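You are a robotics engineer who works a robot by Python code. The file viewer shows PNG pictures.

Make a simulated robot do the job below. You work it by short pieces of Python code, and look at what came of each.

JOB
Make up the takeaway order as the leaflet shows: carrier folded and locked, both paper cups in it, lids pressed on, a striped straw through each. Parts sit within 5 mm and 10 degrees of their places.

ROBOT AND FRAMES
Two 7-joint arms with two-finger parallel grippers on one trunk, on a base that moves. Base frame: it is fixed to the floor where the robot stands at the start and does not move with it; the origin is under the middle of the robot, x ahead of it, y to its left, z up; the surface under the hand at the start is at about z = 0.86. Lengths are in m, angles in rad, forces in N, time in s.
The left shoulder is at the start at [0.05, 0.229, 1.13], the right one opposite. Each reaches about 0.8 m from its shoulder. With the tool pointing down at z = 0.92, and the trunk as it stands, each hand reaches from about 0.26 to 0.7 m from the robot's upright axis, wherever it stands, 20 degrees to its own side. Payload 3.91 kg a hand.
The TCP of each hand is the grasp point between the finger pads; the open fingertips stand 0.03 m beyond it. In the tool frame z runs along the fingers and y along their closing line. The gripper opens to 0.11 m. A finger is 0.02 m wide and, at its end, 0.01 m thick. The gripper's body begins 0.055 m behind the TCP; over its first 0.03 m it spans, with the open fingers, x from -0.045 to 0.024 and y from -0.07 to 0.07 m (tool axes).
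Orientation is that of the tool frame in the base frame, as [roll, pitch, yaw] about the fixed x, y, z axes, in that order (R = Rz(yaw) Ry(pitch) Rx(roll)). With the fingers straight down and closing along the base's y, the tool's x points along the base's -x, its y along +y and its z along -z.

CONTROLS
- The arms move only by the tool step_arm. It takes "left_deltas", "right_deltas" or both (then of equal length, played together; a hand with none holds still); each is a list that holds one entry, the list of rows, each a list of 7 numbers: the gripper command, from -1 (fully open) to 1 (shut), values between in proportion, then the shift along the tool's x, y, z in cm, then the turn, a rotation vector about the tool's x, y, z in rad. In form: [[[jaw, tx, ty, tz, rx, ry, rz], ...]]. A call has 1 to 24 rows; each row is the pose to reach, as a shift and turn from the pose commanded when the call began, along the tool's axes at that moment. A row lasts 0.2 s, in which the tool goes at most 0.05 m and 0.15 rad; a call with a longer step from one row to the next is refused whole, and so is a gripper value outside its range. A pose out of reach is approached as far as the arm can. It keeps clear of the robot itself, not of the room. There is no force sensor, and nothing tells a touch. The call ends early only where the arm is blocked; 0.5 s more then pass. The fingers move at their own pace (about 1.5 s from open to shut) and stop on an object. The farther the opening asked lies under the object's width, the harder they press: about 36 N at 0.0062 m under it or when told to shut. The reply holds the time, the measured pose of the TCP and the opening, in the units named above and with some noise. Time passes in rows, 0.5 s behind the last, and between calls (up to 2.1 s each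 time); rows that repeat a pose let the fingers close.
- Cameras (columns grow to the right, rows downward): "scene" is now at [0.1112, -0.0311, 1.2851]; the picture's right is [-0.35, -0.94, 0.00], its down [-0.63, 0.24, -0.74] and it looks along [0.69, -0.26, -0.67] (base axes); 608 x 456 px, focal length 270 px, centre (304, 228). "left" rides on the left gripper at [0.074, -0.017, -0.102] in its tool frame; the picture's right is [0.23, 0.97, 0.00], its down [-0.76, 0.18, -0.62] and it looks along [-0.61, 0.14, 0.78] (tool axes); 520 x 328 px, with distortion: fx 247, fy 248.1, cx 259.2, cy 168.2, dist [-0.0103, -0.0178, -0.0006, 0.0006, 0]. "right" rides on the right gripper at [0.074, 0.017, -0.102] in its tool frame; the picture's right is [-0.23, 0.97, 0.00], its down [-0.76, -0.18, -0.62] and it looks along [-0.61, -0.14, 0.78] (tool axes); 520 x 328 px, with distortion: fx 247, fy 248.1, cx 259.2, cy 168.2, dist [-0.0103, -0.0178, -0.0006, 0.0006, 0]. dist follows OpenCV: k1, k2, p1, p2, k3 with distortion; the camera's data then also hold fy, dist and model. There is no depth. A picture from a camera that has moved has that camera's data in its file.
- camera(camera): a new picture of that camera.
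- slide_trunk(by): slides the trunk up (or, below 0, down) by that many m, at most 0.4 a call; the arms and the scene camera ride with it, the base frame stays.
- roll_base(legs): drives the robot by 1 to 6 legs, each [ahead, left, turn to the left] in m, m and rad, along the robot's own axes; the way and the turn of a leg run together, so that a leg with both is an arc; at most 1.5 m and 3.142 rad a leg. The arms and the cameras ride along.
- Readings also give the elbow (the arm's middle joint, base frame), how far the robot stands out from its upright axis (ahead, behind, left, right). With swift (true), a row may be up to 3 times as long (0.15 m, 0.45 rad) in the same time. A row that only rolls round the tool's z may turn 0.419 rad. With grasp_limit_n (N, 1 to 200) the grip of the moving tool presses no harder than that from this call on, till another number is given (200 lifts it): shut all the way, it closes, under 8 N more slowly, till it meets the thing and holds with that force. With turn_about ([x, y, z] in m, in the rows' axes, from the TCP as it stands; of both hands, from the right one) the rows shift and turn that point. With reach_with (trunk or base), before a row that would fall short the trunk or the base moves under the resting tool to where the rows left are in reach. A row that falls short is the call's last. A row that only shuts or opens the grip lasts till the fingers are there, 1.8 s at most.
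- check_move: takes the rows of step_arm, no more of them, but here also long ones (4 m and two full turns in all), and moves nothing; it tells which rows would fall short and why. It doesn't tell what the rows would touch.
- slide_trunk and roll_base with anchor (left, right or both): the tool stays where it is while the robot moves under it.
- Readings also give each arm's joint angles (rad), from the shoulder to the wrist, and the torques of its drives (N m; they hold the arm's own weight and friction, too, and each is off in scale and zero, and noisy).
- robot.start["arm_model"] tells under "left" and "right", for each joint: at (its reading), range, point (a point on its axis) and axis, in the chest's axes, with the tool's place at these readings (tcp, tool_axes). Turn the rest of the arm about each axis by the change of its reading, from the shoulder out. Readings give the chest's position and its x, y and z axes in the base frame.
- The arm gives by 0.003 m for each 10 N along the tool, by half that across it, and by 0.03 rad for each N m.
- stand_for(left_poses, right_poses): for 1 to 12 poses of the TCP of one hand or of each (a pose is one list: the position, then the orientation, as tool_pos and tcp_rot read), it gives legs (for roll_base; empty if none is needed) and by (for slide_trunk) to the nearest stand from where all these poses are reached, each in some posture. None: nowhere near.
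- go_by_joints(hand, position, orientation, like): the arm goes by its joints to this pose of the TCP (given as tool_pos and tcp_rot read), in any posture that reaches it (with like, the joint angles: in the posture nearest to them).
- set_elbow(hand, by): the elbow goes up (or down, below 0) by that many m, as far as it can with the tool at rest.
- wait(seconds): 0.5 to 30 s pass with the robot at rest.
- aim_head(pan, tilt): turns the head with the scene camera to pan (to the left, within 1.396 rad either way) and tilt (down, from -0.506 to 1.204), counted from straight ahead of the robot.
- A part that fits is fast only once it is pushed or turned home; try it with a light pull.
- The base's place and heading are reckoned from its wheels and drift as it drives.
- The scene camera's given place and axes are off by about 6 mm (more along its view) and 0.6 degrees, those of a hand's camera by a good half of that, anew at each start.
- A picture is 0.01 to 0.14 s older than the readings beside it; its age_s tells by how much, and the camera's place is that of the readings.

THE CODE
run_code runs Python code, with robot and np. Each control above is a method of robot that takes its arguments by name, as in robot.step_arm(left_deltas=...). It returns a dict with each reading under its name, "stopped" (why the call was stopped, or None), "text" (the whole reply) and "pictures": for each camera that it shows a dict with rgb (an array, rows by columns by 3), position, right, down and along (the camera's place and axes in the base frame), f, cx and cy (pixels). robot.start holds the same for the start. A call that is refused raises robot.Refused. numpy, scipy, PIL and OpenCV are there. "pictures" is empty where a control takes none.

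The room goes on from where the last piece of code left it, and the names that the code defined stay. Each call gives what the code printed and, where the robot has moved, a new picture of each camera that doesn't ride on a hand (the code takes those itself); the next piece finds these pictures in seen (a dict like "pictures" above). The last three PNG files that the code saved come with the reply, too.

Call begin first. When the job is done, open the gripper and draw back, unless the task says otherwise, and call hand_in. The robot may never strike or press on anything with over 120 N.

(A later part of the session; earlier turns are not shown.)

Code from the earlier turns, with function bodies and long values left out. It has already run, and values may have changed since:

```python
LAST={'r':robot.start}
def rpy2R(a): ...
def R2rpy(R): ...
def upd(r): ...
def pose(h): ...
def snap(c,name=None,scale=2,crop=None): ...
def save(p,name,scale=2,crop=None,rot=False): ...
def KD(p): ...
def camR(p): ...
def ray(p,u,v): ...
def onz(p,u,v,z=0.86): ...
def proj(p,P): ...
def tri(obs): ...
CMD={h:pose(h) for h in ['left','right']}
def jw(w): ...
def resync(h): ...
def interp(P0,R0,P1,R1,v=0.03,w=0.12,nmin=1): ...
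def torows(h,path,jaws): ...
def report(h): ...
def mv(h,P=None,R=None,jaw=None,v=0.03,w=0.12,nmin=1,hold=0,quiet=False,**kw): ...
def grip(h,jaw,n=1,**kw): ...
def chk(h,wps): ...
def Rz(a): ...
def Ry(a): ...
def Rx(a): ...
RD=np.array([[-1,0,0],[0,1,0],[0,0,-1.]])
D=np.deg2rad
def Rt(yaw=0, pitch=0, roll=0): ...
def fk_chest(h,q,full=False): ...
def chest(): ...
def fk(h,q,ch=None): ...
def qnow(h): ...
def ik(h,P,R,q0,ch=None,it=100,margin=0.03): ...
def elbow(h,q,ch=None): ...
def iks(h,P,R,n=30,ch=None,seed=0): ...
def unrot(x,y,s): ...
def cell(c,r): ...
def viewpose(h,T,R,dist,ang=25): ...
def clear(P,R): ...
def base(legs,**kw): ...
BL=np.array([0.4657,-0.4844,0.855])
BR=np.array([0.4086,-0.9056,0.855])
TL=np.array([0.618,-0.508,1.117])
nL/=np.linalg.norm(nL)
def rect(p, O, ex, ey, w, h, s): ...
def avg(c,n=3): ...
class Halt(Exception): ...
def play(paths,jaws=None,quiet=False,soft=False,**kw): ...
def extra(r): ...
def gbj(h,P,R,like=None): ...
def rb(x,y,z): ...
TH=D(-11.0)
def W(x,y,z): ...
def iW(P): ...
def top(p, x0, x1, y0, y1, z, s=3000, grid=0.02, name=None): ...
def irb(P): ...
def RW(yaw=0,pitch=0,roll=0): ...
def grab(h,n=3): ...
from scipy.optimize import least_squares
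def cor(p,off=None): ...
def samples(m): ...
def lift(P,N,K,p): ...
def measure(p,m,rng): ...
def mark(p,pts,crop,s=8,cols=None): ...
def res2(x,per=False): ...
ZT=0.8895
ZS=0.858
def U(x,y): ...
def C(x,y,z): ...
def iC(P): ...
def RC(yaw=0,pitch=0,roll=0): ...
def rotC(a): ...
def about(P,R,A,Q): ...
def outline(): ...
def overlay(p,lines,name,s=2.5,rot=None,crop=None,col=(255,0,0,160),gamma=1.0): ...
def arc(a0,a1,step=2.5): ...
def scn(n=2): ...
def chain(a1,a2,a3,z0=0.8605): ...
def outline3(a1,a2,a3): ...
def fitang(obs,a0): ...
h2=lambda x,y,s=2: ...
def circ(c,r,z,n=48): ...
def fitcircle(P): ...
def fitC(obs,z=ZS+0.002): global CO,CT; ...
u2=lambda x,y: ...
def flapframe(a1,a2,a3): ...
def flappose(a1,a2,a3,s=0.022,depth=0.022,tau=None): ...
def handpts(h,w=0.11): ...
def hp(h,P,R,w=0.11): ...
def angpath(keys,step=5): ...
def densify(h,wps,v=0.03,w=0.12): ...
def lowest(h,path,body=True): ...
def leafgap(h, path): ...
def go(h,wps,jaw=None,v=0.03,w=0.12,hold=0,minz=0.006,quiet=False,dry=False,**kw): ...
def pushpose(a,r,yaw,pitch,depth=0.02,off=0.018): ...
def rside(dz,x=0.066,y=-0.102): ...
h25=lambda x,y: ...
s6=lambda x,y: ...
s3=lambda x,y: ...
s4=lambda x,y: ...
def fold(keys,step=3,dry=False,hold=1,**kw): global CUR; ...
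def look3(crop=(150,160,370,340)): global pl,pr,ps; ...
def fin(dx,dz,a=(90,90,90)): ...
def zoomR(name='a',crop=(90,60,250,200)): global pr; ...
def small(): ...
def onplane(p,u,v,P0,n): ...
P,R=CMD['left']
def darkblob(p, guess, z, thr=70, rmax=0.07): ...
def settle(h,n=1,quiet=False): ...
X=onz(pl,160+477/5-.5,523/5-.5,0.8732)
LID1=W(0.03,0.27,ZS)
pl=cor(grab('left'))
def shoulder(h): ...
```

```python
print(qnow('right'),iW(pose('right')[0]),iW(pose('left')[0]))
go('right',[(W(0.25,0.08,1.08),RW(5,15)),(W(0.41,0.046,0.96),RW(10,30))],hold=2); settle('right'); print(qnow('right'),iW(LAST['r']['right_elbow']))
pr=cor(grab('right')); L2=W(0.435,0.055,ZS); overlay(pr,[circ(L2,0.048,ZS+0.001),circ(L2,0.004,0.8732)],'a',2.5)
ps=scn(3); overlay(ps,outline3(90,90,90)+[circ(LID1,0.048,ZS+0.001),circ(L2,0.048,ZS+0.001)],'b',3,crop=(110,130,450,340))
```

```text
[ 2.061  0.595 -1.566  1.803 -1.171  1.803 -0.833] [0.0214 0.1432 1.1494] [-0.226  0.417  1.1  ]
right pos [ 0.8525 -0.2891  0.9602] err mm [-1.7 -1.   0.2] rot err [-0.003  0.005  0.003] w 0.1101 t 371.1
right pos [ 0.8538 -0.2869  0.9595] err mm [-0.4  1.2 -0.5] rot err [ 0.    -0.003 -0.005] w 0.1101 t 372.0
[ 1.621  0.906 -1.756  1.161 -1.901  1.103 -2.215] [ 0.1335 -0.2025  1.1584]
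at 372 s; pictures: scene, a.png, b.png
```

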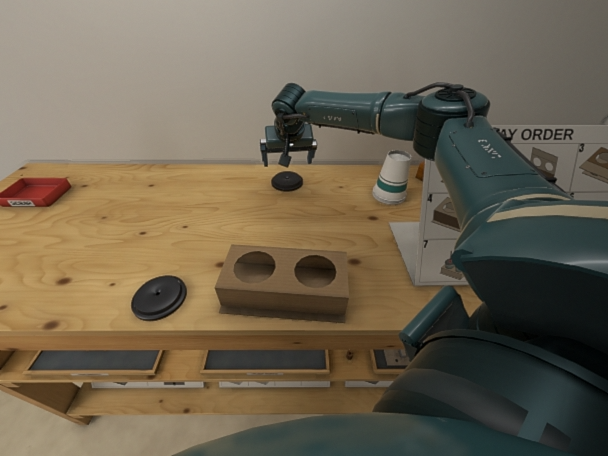

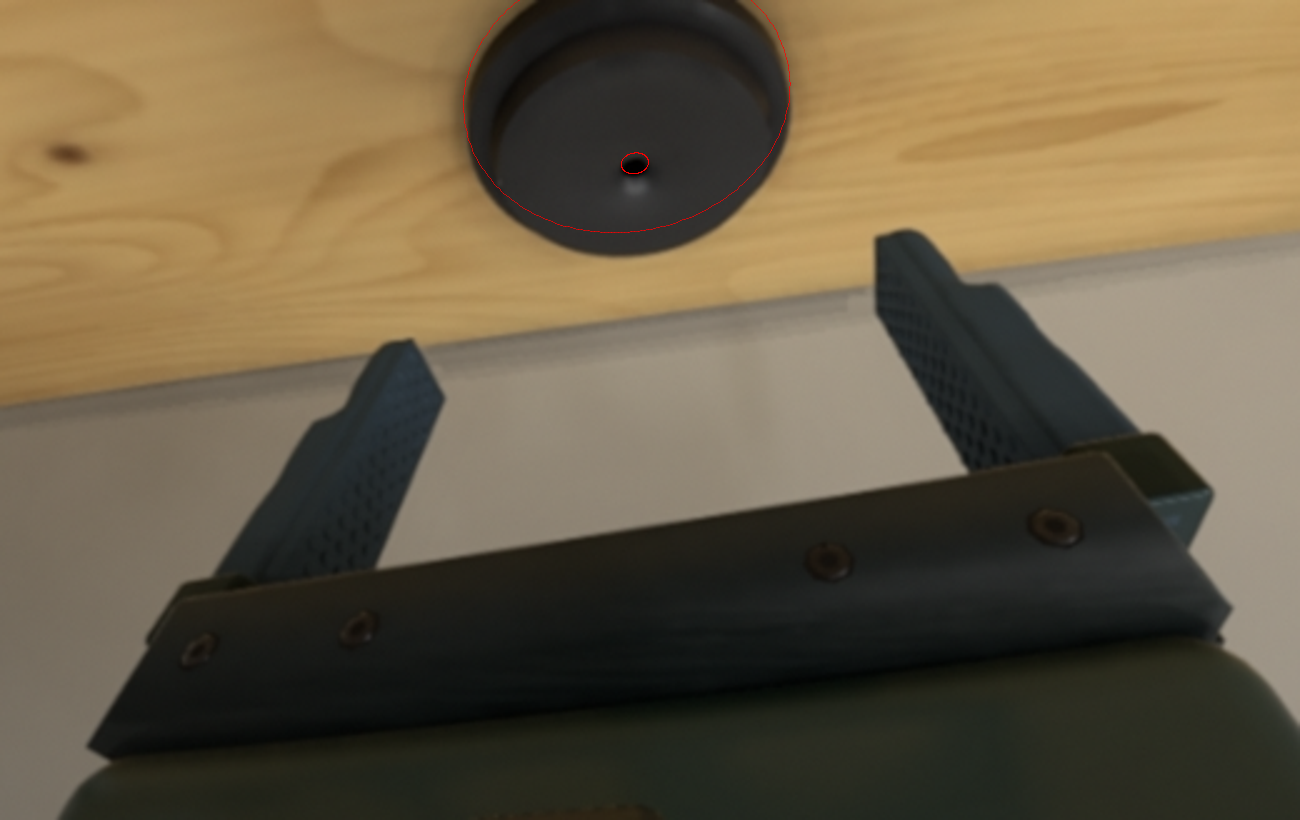

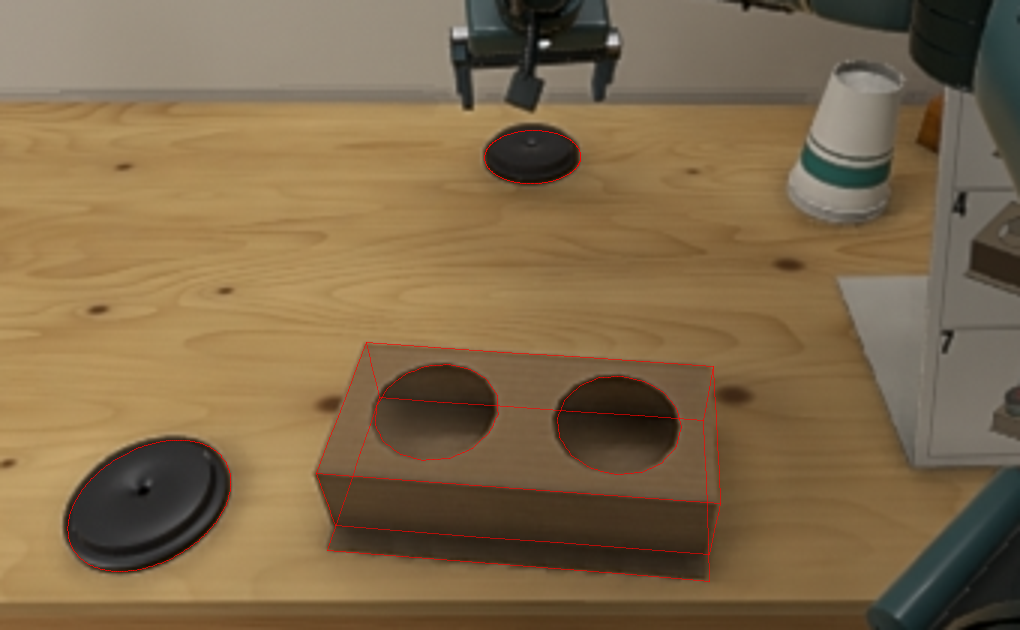

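```python
def boardd(pts):
    ex=(BR-BL); w=np.linalg.norm(ex); ex=ex/w; ey=TL-BL; hh=np.linalg.norm(ey); ey=ey/hh
    d=np.atleast_2d(pts)-BL; a=d@ex; b=d@ey; c=d@nL
    return np.sqrt((a-np.clip(a,0,w))**2+(b-np.clip(b,0,hh))**2+c**2).min()
def armd(h,q,ch=None):
    c,Cx=ch or chest(); pts=[c+Cx@p for p in fk_chest(h,q,True)[2]]
    seg=np.concatenate([np.linspace(pts[1],pts[3],8),np.linspace(pts[3],pts[5],12)]); return boardd(seg)
def armgap(h,path,ch=None):
    q=qnow(h); g=9
    for P,R in path:
        q,e=ik(h,P,R,q,ch); g=min(g,armd(h,q,ch))
    return g,q,e
def trunk(by,**kw):
    r=upd(robot.slide_trunk(by=by,**kw)); print(r['stopped'],extra(r),r['chest position'],r['trunk travel left (down, up)'])
    for h in ['left','right']: resync(h)
print(armd('right',qnow('right')))
X=onz(pr,*h25(635,165),0.8732); print(iW(X)); L2=X.copy()
Rl=RW(10,28); Pl=np.array([X[0],X[1],0.8595+0.001])-Rl@np.array([0.0094,0,0.03])-Rz(TH+D(10))@np.array([0.0,0,0])
for dz in [0,0.04,0.08,0.12]:
    c,Cx=chest(); print(dz,armgap('right',densify('right',[(Pl,Rl)]),(c+[0,0,dz],Cx)))
```

```text
0.0826631561634525
[0.4356 0.055  0.8732]
0 (np.float64(0.08273146482307212), array([ 1.4805,  0.7813, -1.7517,  0.9015, -1.8264,  0.9741, -2.3278]), np.float64(5.111672236186603e-05))
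0.04 (np.float64(0.09375268964905742), array([ 1.4044,  0.7415, -1.7586,  0.8307, -1.8223,  0.8955, -2.3301]), np.float64(9.04631922361916e-05))
0.08 (np.float64(0.10870025962746181), array([ 1.3239,  0.6833, -1.7576,  0.7242, -1.8028,  0.8172, -2.3564]), np.float64(0.00019795447371301686))
0.12 (np.float64(0.12653246505157104), array([ 1.2356,  0.594 , -1.738 ,  0.554 , -1.7523,  0.7411, -2.4353]), np.float64(9.241917021318423e-05))
at 372 s; pictures: none, as the robot has not moved
```

```python
trunk(0.07)
Pl=Pl-Rz(TH+D(10))@np.array([0.003,0,0])
go('right',[(Pl+[0,0,0.025],Rl)],quiet=True); settle('right'); print(armd('right',qnow('right')))
go('right',[(Pl+[0,0,0.001],Rl)],v=0.008,hold=1); print(LAST['r']['right_joint torques'])
grip('right',1,grasp_limit_n=8); grip('right',1,1)
go('right',[(Pl+[0,0,0.03],Rl)],v=0.01,hold=1)
pr=cor(grab('right')); save(pr,'a',2)
tgt=W(0.22,0.10,0); Pq=Pl+np.r_[(tgt-L2)[:2],0]
print(armgap('right',densify('right',[(Pq+[0,0,0.03],Rl),(Pq,Rl)])))
```

```text
None  [0.0781, -0.2147, 1.2214] [-0.442, 0.061]
right pos [ 0.8727 -0.2828  0.9146] err mm [ 0.4  1.2 -1.8] rot err [-0.002  0.005  0.002] w 0.1101 t 375.2
0.11360824972885808
right pos [ 0.8736 -0.2824  0.893 ] err mm [1.3 1.6 0.6] rot err [-0.004  0.005  0.001] w 0.1101 t 376.3
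[12.4, 2.92, 5.78, -1.29, -0.19, -0.3, 0.07]
right pos [ 0.8736 -0.2824  0.8927] err mm [1.3 1.6 0.3] rot err [-0.002  0.005  0.002] w 0.0942 t 377.9
right pos [ 0.8736 -0.2824  0.8927] err mm [1.3 1.6 0.3] rot err [-0.002  0.005  0.002] w 0.0942 t 378.2
right pos [ 0.8728 -0.2818  0.92  ] err mm [ 0.5  2.2 -1.4] rot err [-0.002  0.005 -0.   ] w 0.0942 t 379.4
(np.float64(0.10606261284570177), array([ 1.4277,  0.8529, -1.9058,  1.7421, -2.2857,  1.1706, -1.43  ]), np.float64(3.425215174552278e-05))
at 379 s; pictures: scene, a.png
```

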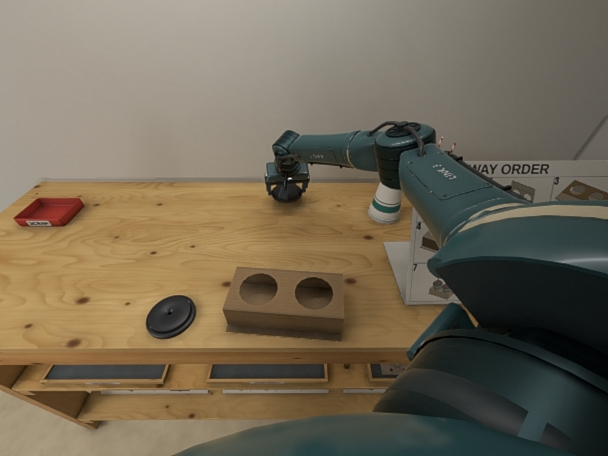

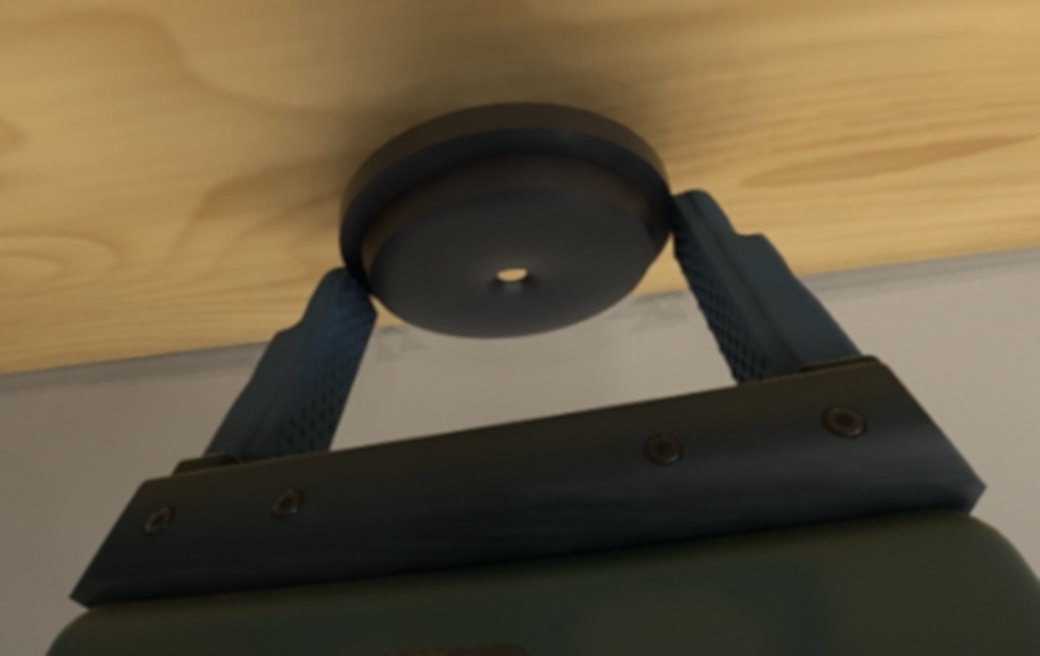

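```python
go('right',[((Pq+Pl)/2+[0,0,0.03],Rl)],v=0.015,quiet=True); print(armd('right',qnow('right')),iW(LAST['r']['right_elbow']))
go('right',[(Pq+[0,0,0.02],Rl)],v=0.015,quiet=True); print(armd('right',qnow('right')),iW(LAST['r']['right_elbow'])); settle('right')
go('right',[(Pq+[0,0,0.0015],Rl)],v=0.005,hold=1); grip('right',-1,2)
go('right',[(Pq+[0,0,0.06],Rl),(W(0.22,0.10,0.96),RW(0,0))],hold=1); print(armd('right',qnow('right')),iW(LAST['r']['right_elbow']),qnow('right'))
LID2=W(0.22,0.10,ZS)
pr=cor(grab('right')); overlay(pr,[circ(LID2,0.048,ZS+0.001),circ(LID2,0.004,0.8732)],'a',2)
```

```text
0.10872164355788763 [ 0.1324 -0.1997  1.1953]
0.11839892054381536 [ 0.1285 -0.1934  1.1929]
right pos [ 0.6685 -0.2001  0.9104] err mm [-0.8 -1.4 -1. ] rot err [-0.004  0.005 -0.001] w 0.0942 t 384.0
right pos [ 0.6685 -0.1986  0.8929] err mm [-0.8  0.1 -0. ] rot err [-0.004  0.005 -0.001] w 0.0942 t 385.1
right pos [ 0.6685 -0.1986  0.8929] err mm [-0.8  0.1 -0. ] rot err [-0.004  0.005 -0.001] w 0.11 t 385.9
right pos [ 0.6765 -0.1991  0.9599] err mm [-1.5 -0.3 -0.1] rot err [0.004 0.    0.002] w 0.11 t 387.8
0.12789343341506504 [ 0.1331 -0.1841  1.2065] [ 1.492  0.841 -1.695  1.45  -1.599  1.382 -1.803]
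at 388 s; pictures: scene, a.png
```

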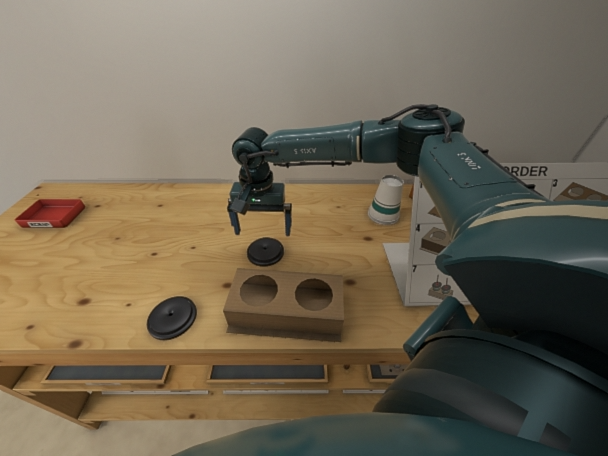

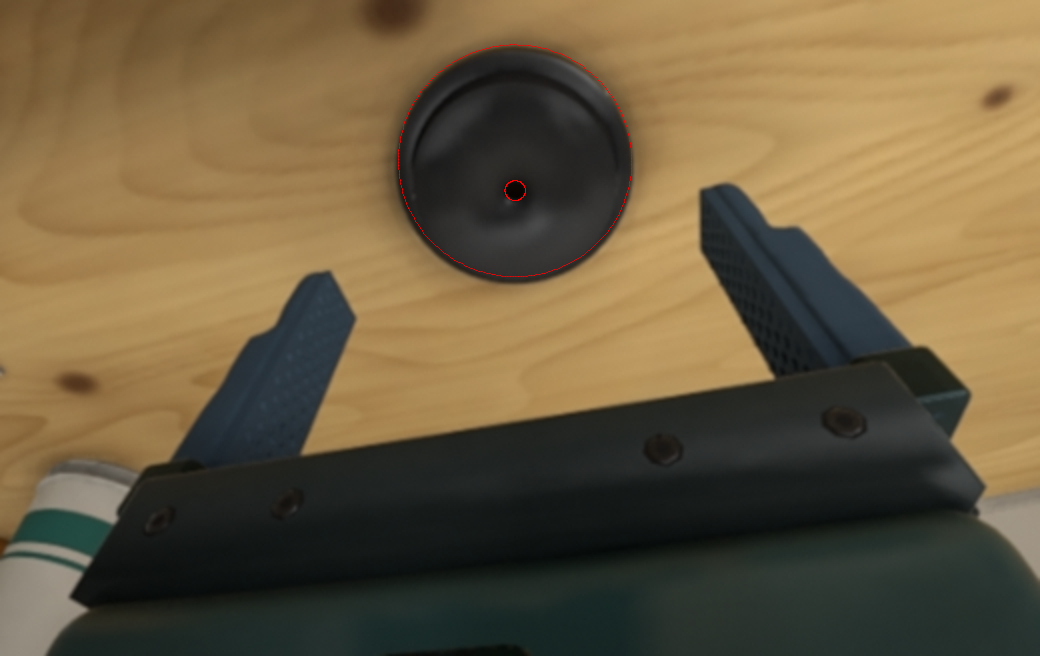

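```python
go('right',[(W(0.26,0.04,1.03),RW(-90,0))],quiet=True)
trunk(0.05)
CUP=W(0.384,-0.239,0)
wp=[(W(0.36,-0.08,1.07),RW(-90,0)),(W(0.384,-0.239,1.05),RW(-90,0)),(W(0.384,-0.239,0.975),RW(-90,0))]
go('right',wp,dry=True); print(armgap('right',densify('right',wp)))
go('right',wp[:1],hold=1); print(armd('right',qnow('right')),iW(LAST['r']['right_elbow']),qnow('right'))
CV=[cor(grab('right'))]; save(CV[0],'a',2)
```

```text
None  [0.0785, -0.2142, 1.2759] [-0.496, 0.007]
CHECK right every row is in reach 15 low 0.172 leaflet 0.085
(np.float64(0.09259664162674906), array([ 1.3699,  1.2334, -1.7241,  0.8209, -1.3812,  1.2756, -1.2801]), np.float64(3.669672766790839e-05))
right pos [ 0.7816 -0.4024  1.0672] err mm [ 0.5 -0.2 -2.8] rot err [0.002 0.    0.003] w 0.11 t 394.0
0.15379746620226808 [ 0.1188 -0.2579  1.2762] [ 1.576  1.093 -1.642  1.075 -1.534  1.513 -0.867]
at 394 s; pictures: scene, a.png
```

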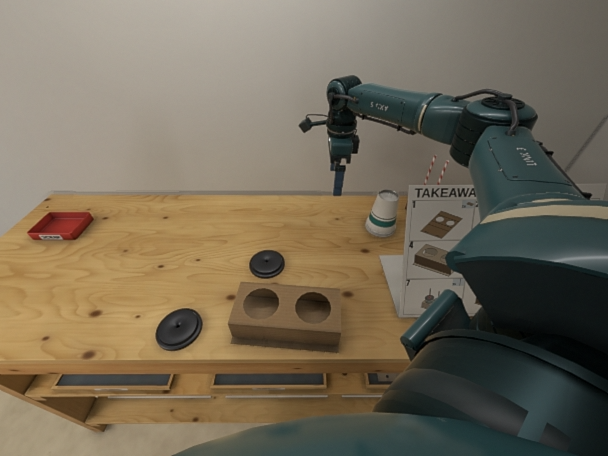

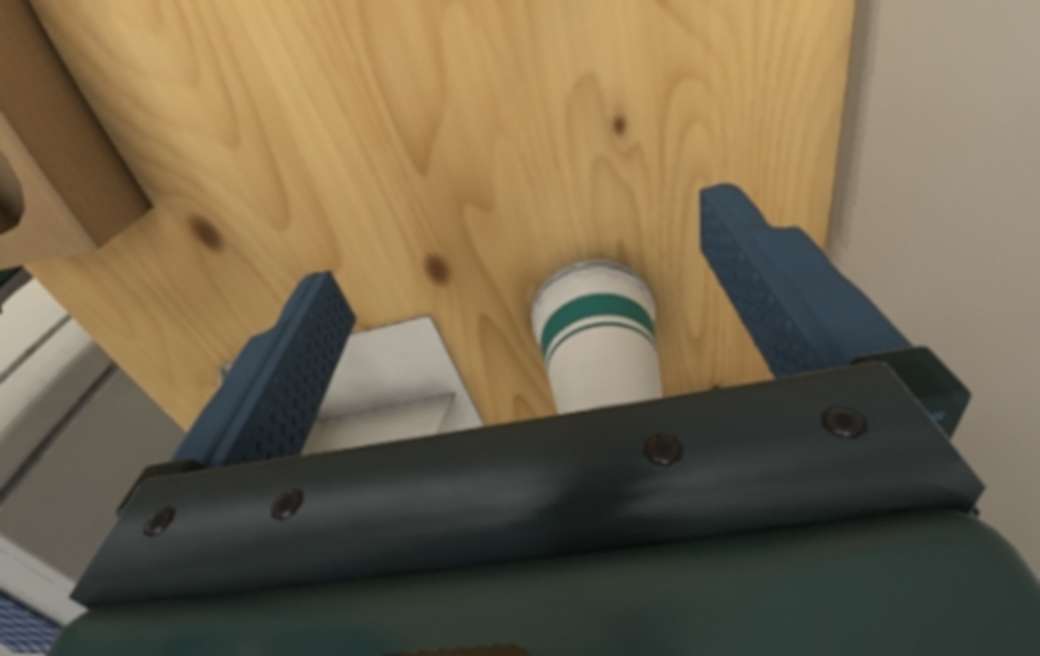

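```python
r=upd(robot.set_elbow(hand='right',by=0.06)); print(extra(r),iW(r['right_elbow']),qnow('right'))
go('right',[(W(0.384,-0.19,1.05),RW(-90,0))],hold=2); CV.append(cor(grab('right'))); print(armd('right',qnow('right')),iW(LAST['r']['right_elbow']))
go('right',[(W(0.384,-0.239,1.03),RW(-90,0))],hold=2); settle('right'); CV.append(cor(grab('right'))); print(armd('right',qnow('right')),iW(LAST['r']['right_elbow']))
def cupl(c,z0,H=0.112,r0=0.045,r1=0.03): return [circ(c,r0,z0),circ(c,r1,z0+H)]
overlay(CV[1],cupl(CUP,ZS+0.011)+[circ(CUP,0.045,ZS)],'a',2.5); overlay(CV[2],cupl(CUP,ZS+0.011)+[circ(CUP,0.045,ZS)],'b',2.5)
```

```text
[ 0.119  -0.2429  1.3303] [ 1.972  1.    -2.358  1.075 -1.157  1.299 -0.916]
right pos [ 0.7841 -0.515   1.0499] err mm [ 0.4 -0.2 -0.1] rot err [0.002 0.    0.003] w 0.11 t 396.7
0.15733141783404223 [ 0.1072 -0.2905  1.3009]
right pos [ 0.7753 -0.5619  1.0299] err mm [ 1.   1.  -0.1] rot err [0.002 0.    0.003] w 0.11 t 397.6
right pos [ 0.7742 -0.5648  1.0286] err mm [-0.1 -1.9 -1.4] rot err [-0.007  0.005 -0.006] w 0.11 t 398.1
0.13992975022629262 [ 0.1017 -0.3076  1.2941]
at 398 s; pictures: scene, a.png, b.png
```

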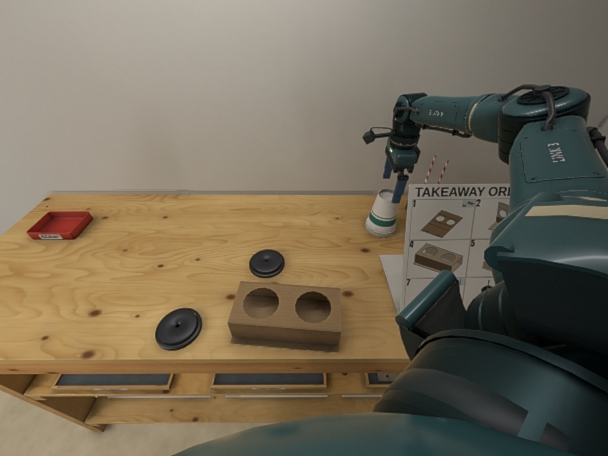

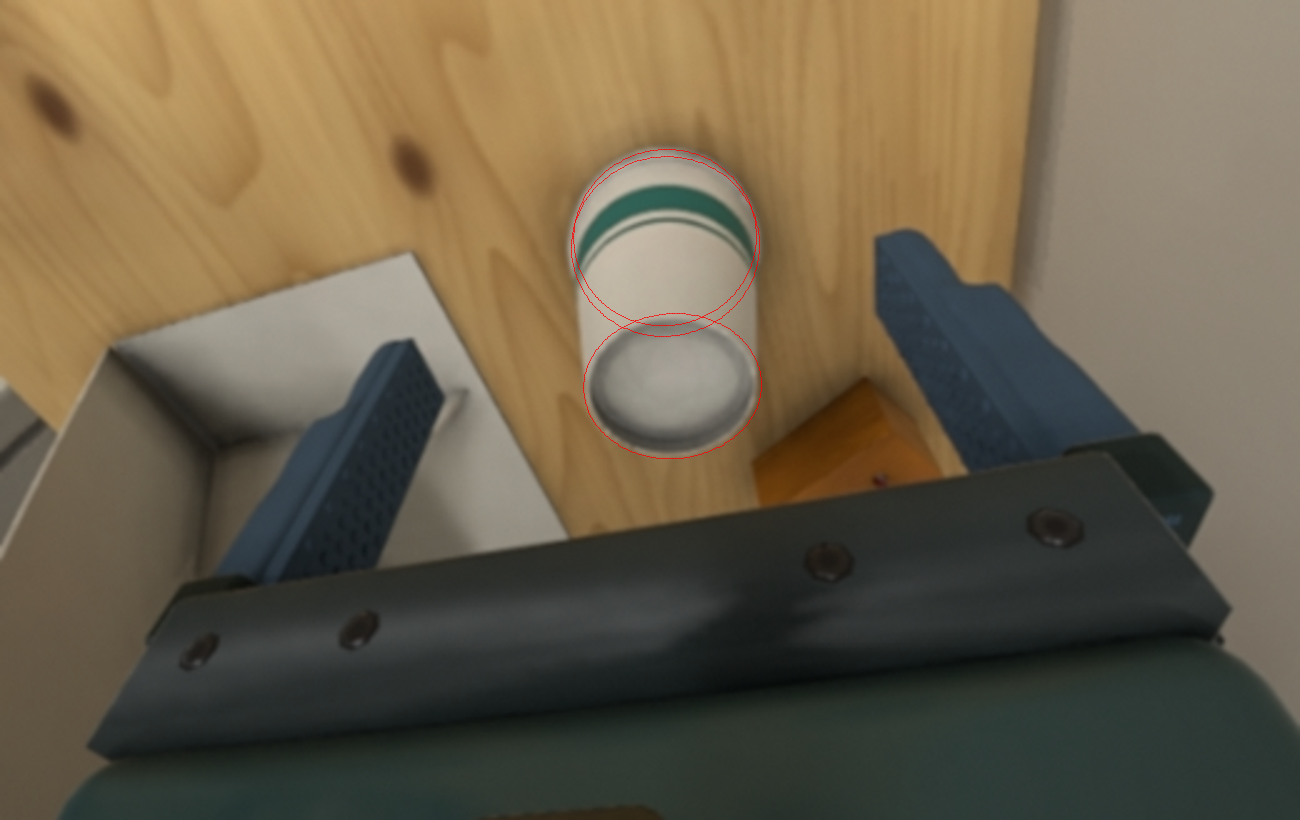

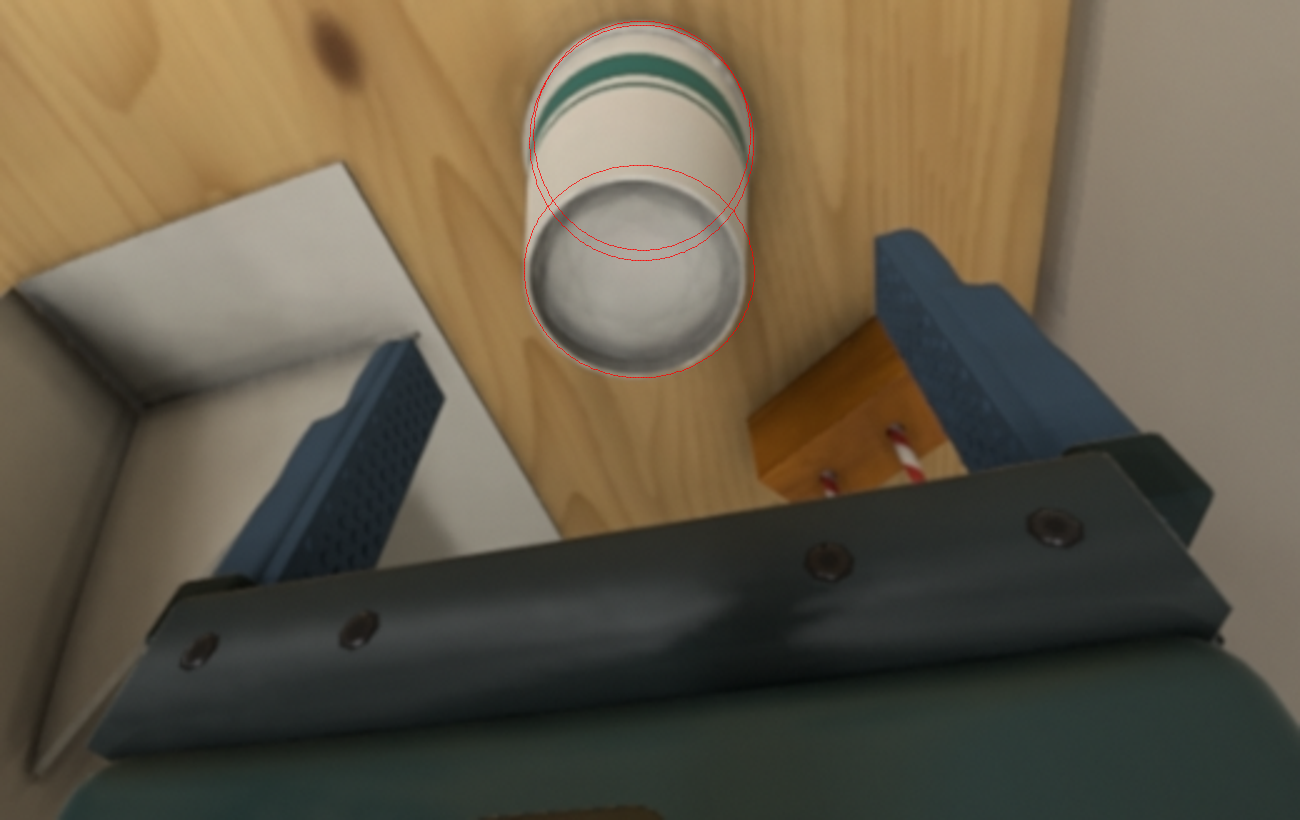

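```python
def fitring(obs,x0):
    def f(x): return np.concatenate([[np.linalg.norm(onz(p,u,v,x[2])[:2]-x[:2])-x[3] for u,v in pts] for p,pts in obs])
    s=least_squares(f,x0); print('ring',iW([s.x[0],s.x[1],s.x[2]]),s.x[3],(s.fun*1000).round(1)); return s.x
x=fitring([(CV[2],[h25(*a) for a in [(528,270),(747,275),(640,173),(640,376)]]),(CV[1],[h25(*a) for a in [(586,386),(757,386),(672,317),(670,457)]])],[CUP[0],CUP[1],0.982,0.0285])
c,r=fitcircle([onz(CV[2],*h25(*a),0.982) for a in [(528,270),(747,275),(640,173),(640,376)]]); CUP=np.array([c[0],c[1],0]); print(iW(CUP),r)
RCup=RW(-90,0)
go('right',[(CUP+[0,0,1.0],RCup)],v=0.012,jaw=jw(0.09),quiet=True); settle('right')
go('right',[(CUP+[0,0,0.973],RCup)],v=0.008,hold=1); print(armd('right',qnow('right')))
grip('right',1,grasp_limit_n=6); grip('right',1,2)
G0=cor(grab('right'))
go('right',[(CUP+[0,0,0.993],RCup)],v=0.003,hold=2)
pr=cor(grab('right')); save(pr,'a',2); ps=scn(3); save(ps,'b',8,crop=(345,160,425,250))
```

```text
ring [ 0.3833 -0.2402  0.9794] 0.029088164176519705 [-0.1 -0.3 -0.  -0.  -0.1  0.1  0.1  0.1]
[ 0.3835 -0.2389  0.    ] 0.028502685030422623
right pos [ 0.7729 -0.5637  0.9986] err mm [-1.  -1.  -1.4] rot err [0.003 0.002 0.001] w 0.092 t 399.8
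right pos [ 0.7736 -0.5623  0.9717] err mm [-0.3  0.4 -1.3] rot err [0.003 0.002 0.001] w 0.0913 t 401.4
0.09829543449859045
right pos [ 0.7736 -0.5624  0.9717] err mm [-0.3  0.3 -1.3] rot err [0.003 0.002 0.001] w 0.0679 t 403.4
right pos [ 0.7736 -0.5624  0.9717] err mm [-0.3  0.3 -1.3] rot err [0.003 0.002 0.001] w 0.0678 t 403.9
right pos [ 0.7742 -0.5627  0.992 ] err mm [ 0.3 -0.  -1. ] rot err [0.003 0.002 0.001] w 0.0676 t 405.8
at 406 s; pictures: scene, a.png, b.png
```

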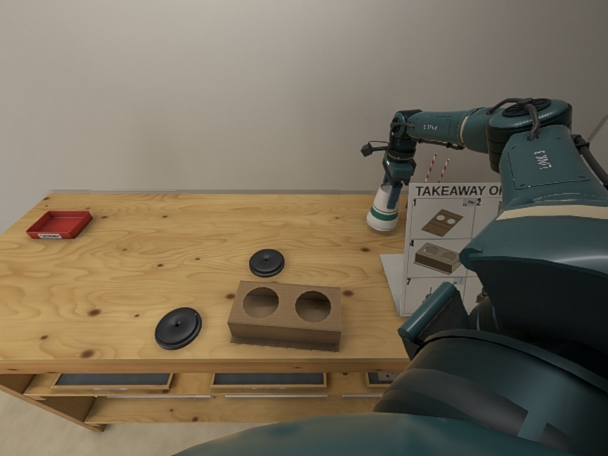

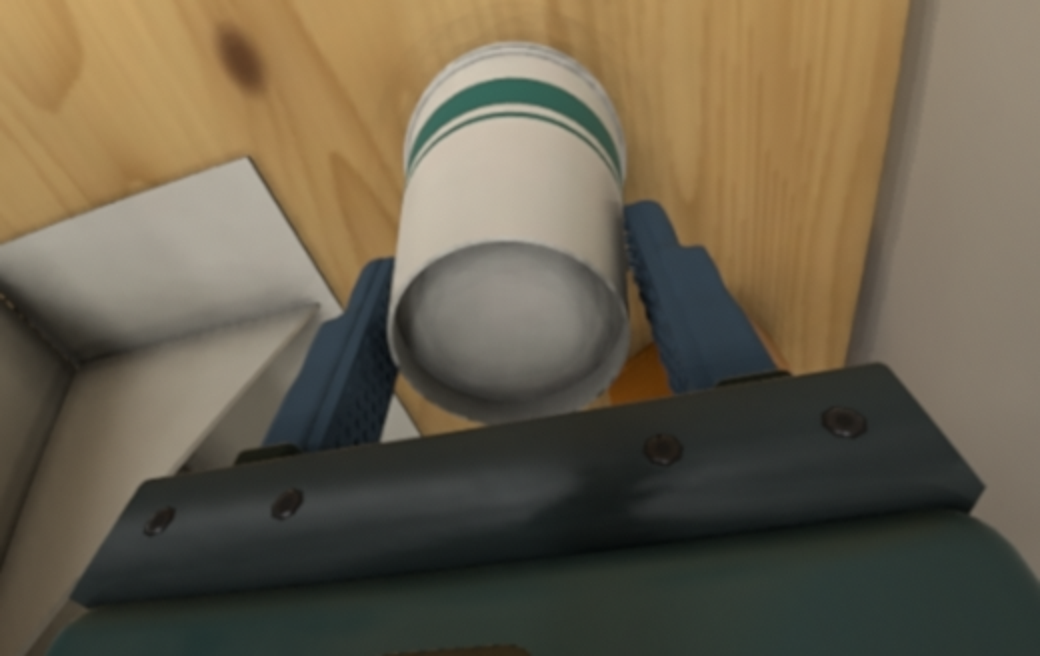

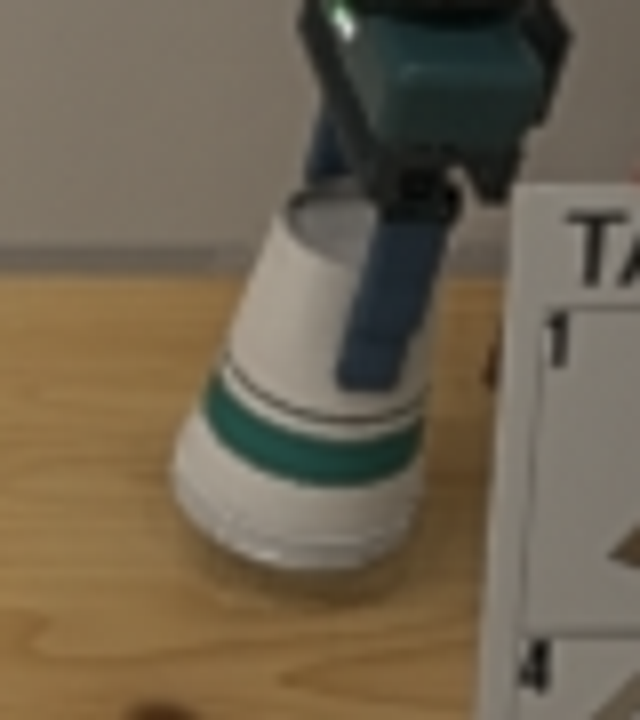

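```python
HD=LAST['r']['robot x, y, heading'][2]; M=Rz(HD)
RR0=M@RD@Rz(np.pi)          # pointing down, camera ahead
def RRt(a): return M@Rx(D(a))@M.T@RR0   # a>0: fingers swing to the robot's left
print(RRt(90).round(2)[:,2],M[:,1])
HP=rb(0.40,-0.05,1.12)
go('right',[(W(0.37,-0.12,0.993),RCup)],v=0.012,quiet=True)
wp=[(W(0.29,0.0,1.0),RR0),(W(0.18,0.07,1.06),RRt(45)),(W(0.06,0.13,1.12),RRt(85)),(HP,RRt(90))]
go('right',wp,dry=True); print(armgap('right',densify('right',wp)),iW(HP),iW(pose('left')[0]),irb(pose('left')[0]))
LP=HP+M[:,1]*0.22
wl=[(rb(0.40,0.36,1.16),M@RD@Rz(-np.pi/2)),(rb(0.42,0.34,1.15),RR0),(rb(0.42,0.30,1.14),RRt(-45)),(LP,RRt(-90))]
go('left',wl,dry=True)
```

```text
[-0.51  0.86 -0.  ] [-0.509   0.8608  0.    ]
CHECK right every row is in reach 24 low 0.191 leaflet 0.108
(np.float64(0.11748865960943922), array([ 1.2246,  0.9743, -1.6496,  1.938 ,  0.0774,  0.6097, -0.475 ]), np.float64(5.0384498427276405e-05)) [-0.036   0.1967  1.12  ] [-0.2263  0.4181  1.2216] [0.4046 0.2418 1.2216]
CHECK left every row is in reach 24 low 1 leaflet 0.629
at 408 s; pictures: scene
```

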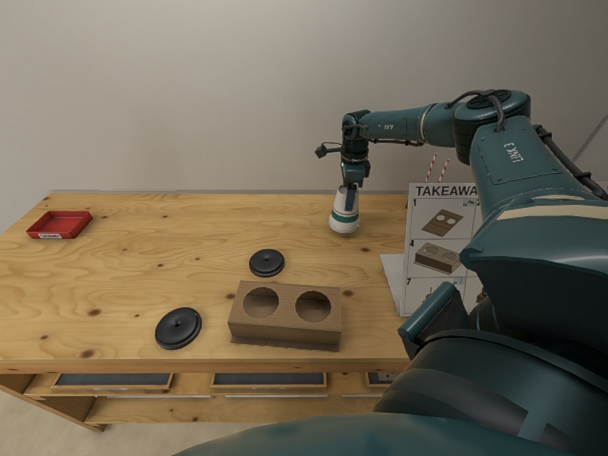

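```python
YR=M[:,1]; HP=W(0.196,0.094,1.07); LP=HP+YR*0.20
wp=[(W(0.30,-0.02,1.0),RR0),(W(0.25,0.04,1.04),RRt(45)),(HP,RRt(90))]
print(armgap('right',densify('right',wp)))
go('right',wp,v=0.015,w=0.08,hold=2); print(armd('right',qnow('right')),qnow('right'))
wl=[(rb(0.42,0.28,1.17),M@RD@Rz(-np.pi/2)),(rb(0.46,0.22,1.14),RR0),(rb(0.48,0.12,1.10),RRt(-45)),(LP,RRt(-90))]
go('left',wl,jaw=-1,hold=2); settle('left'); print(qnow('left'))
upd(robot.aim_head(pan=-0.35,tilt=0.65))
pl=cor(grab('left')); pr=cor(grab('right')); save(pl,'a',2.5); save(pr,'b',2); ps=scn(2); save(ps,'c',4,crop=(180,130,430,300))
```

```text
(np.float64(0.06578311066072626), array([ 1.2031,  0.9591, -1.6644,  1.0302,  0.054 ,  1.5014, -0.4481]), np.float64(4.366623639552448e-05))
right pos [ 0.6542 -0.2003  1.0696] err mm [ 0.9 -0.2 -0.4] rot err [ 0.004 -0.002  0.001] w 0.0675 t 415.3
0.06357914070349496 [ 1.194  0.962 -1.648  1.031  0.047  1.503 -0.445]
left pos [ 0.5525 -0.029   1.07  ] err mm [ 1. -1.  0.] rot err [ 0.002 -0.005  0.001] w 0.1098 t 423.8
left pos [ 0.5514 -0.0273  1.0704] err mm [-0.1  0.7  0.4] rot err [-0.004  0.008  0.003] w 0.1098 t 424.7
[ 0.857  0.339 -1.07   1.318 -0.709  0.768  0.028]
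at 426 s; pictures: scene, a.png, b.png, c.png
```

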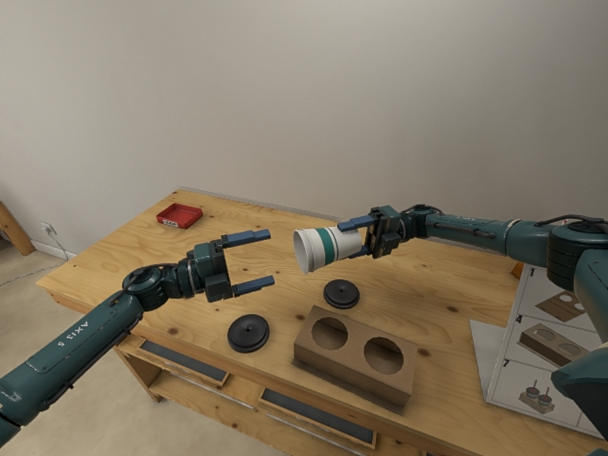

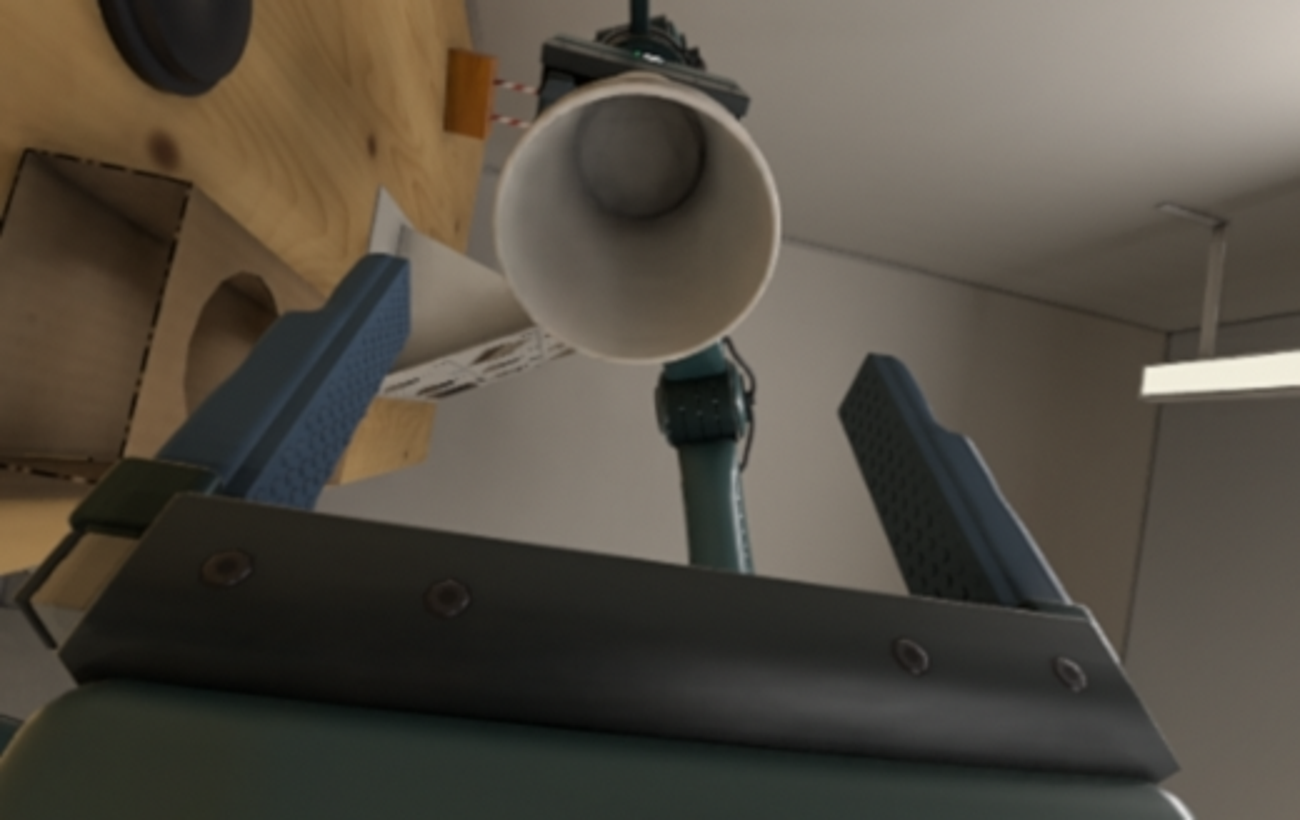

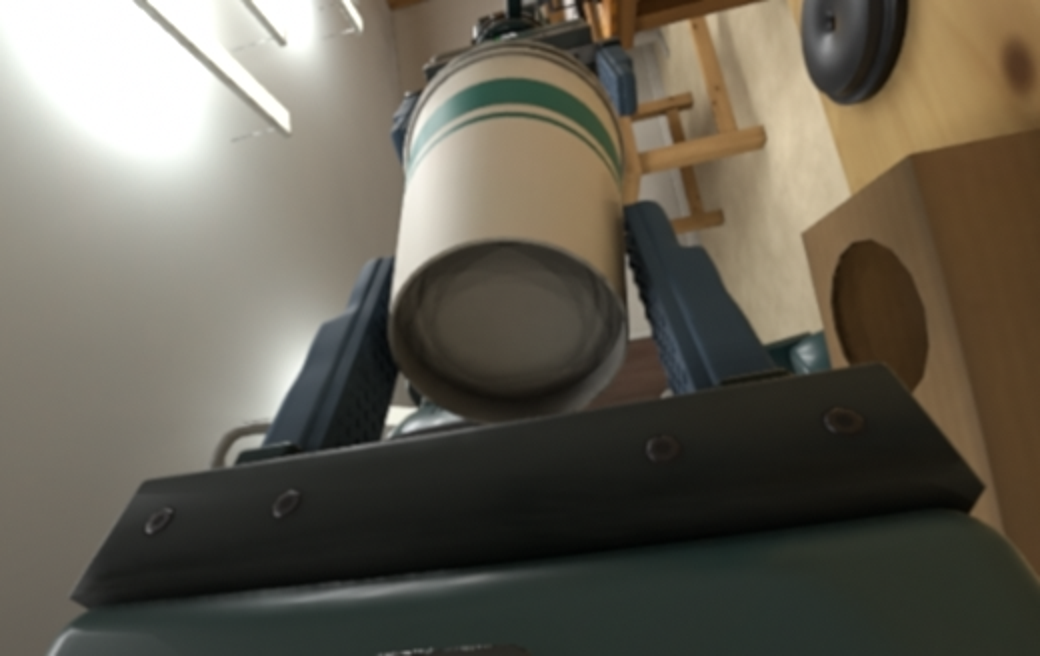

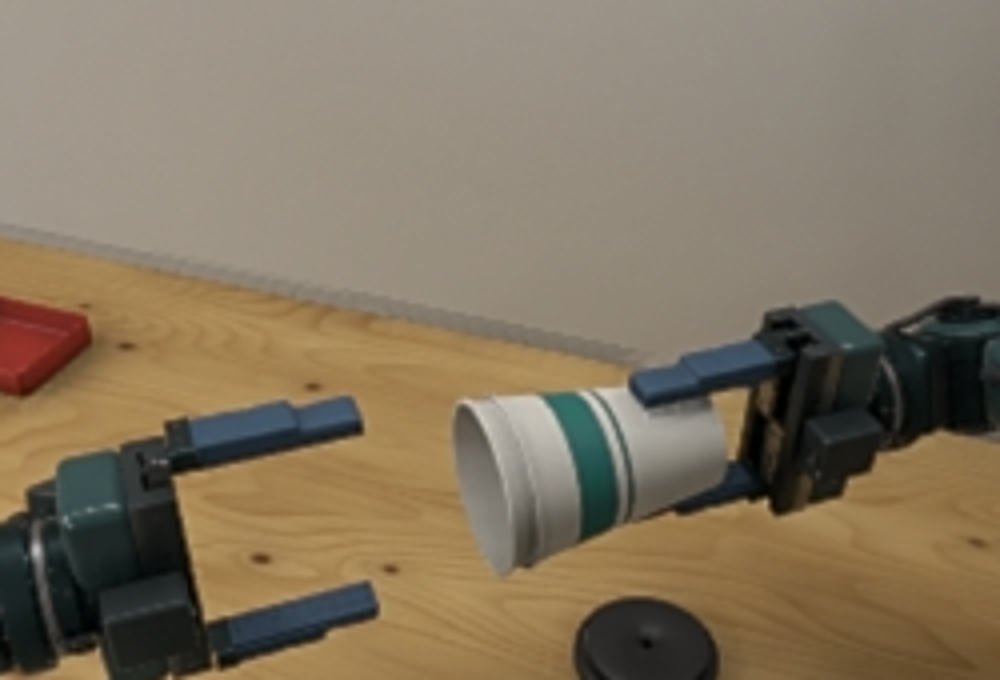

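```python
r=upd(robot.set_elbow(hand='right',by=0.10)); print(extra(r),iW(r['right_elbow']),qnow('right'),armd('right',qnow('right'))); report('right')
pl=cor(grab('left')); ps=scn(3)
TR=TL+BR-BL
overlay(ps,[[BL,BR,TR,TL,BL]],'b',2)
def ring3(c,n,r,k=48):
    n=n/np.linalg.norm(n); a=np.cross(n,[0.3,0.5,0.8]); a/=np.linalg.norm(a); b=np.cross(n,a)
    return [c+r*(a*np.cos(t)+b*np.sin(t)) for t in np.linspace(0,2*np.pi,k+1)]
P,R=pose('right'); c=P+R[:,2]*0.1137
overlay(pl,[ring3(c,R[:,2],0.046)],'a',7,crop=(185,15,325,155))
```

```text
right hand out of reach, approached as far as the arm can: row 1 [ 0.1338 -0.1804  1.2677] [ 1.595  0.796 -2.539  1.014  0.618  1.613 -0.754] 0.10979468060435302
right pos [ 0.6544 -0.2001  1.07  ] err mm [1.1 0.  0. ] rot err [ 0.005 -0.004 -0.002] w 0.0673 t 427.7
at 428 s; pictures: scene, b.png, a.png
```

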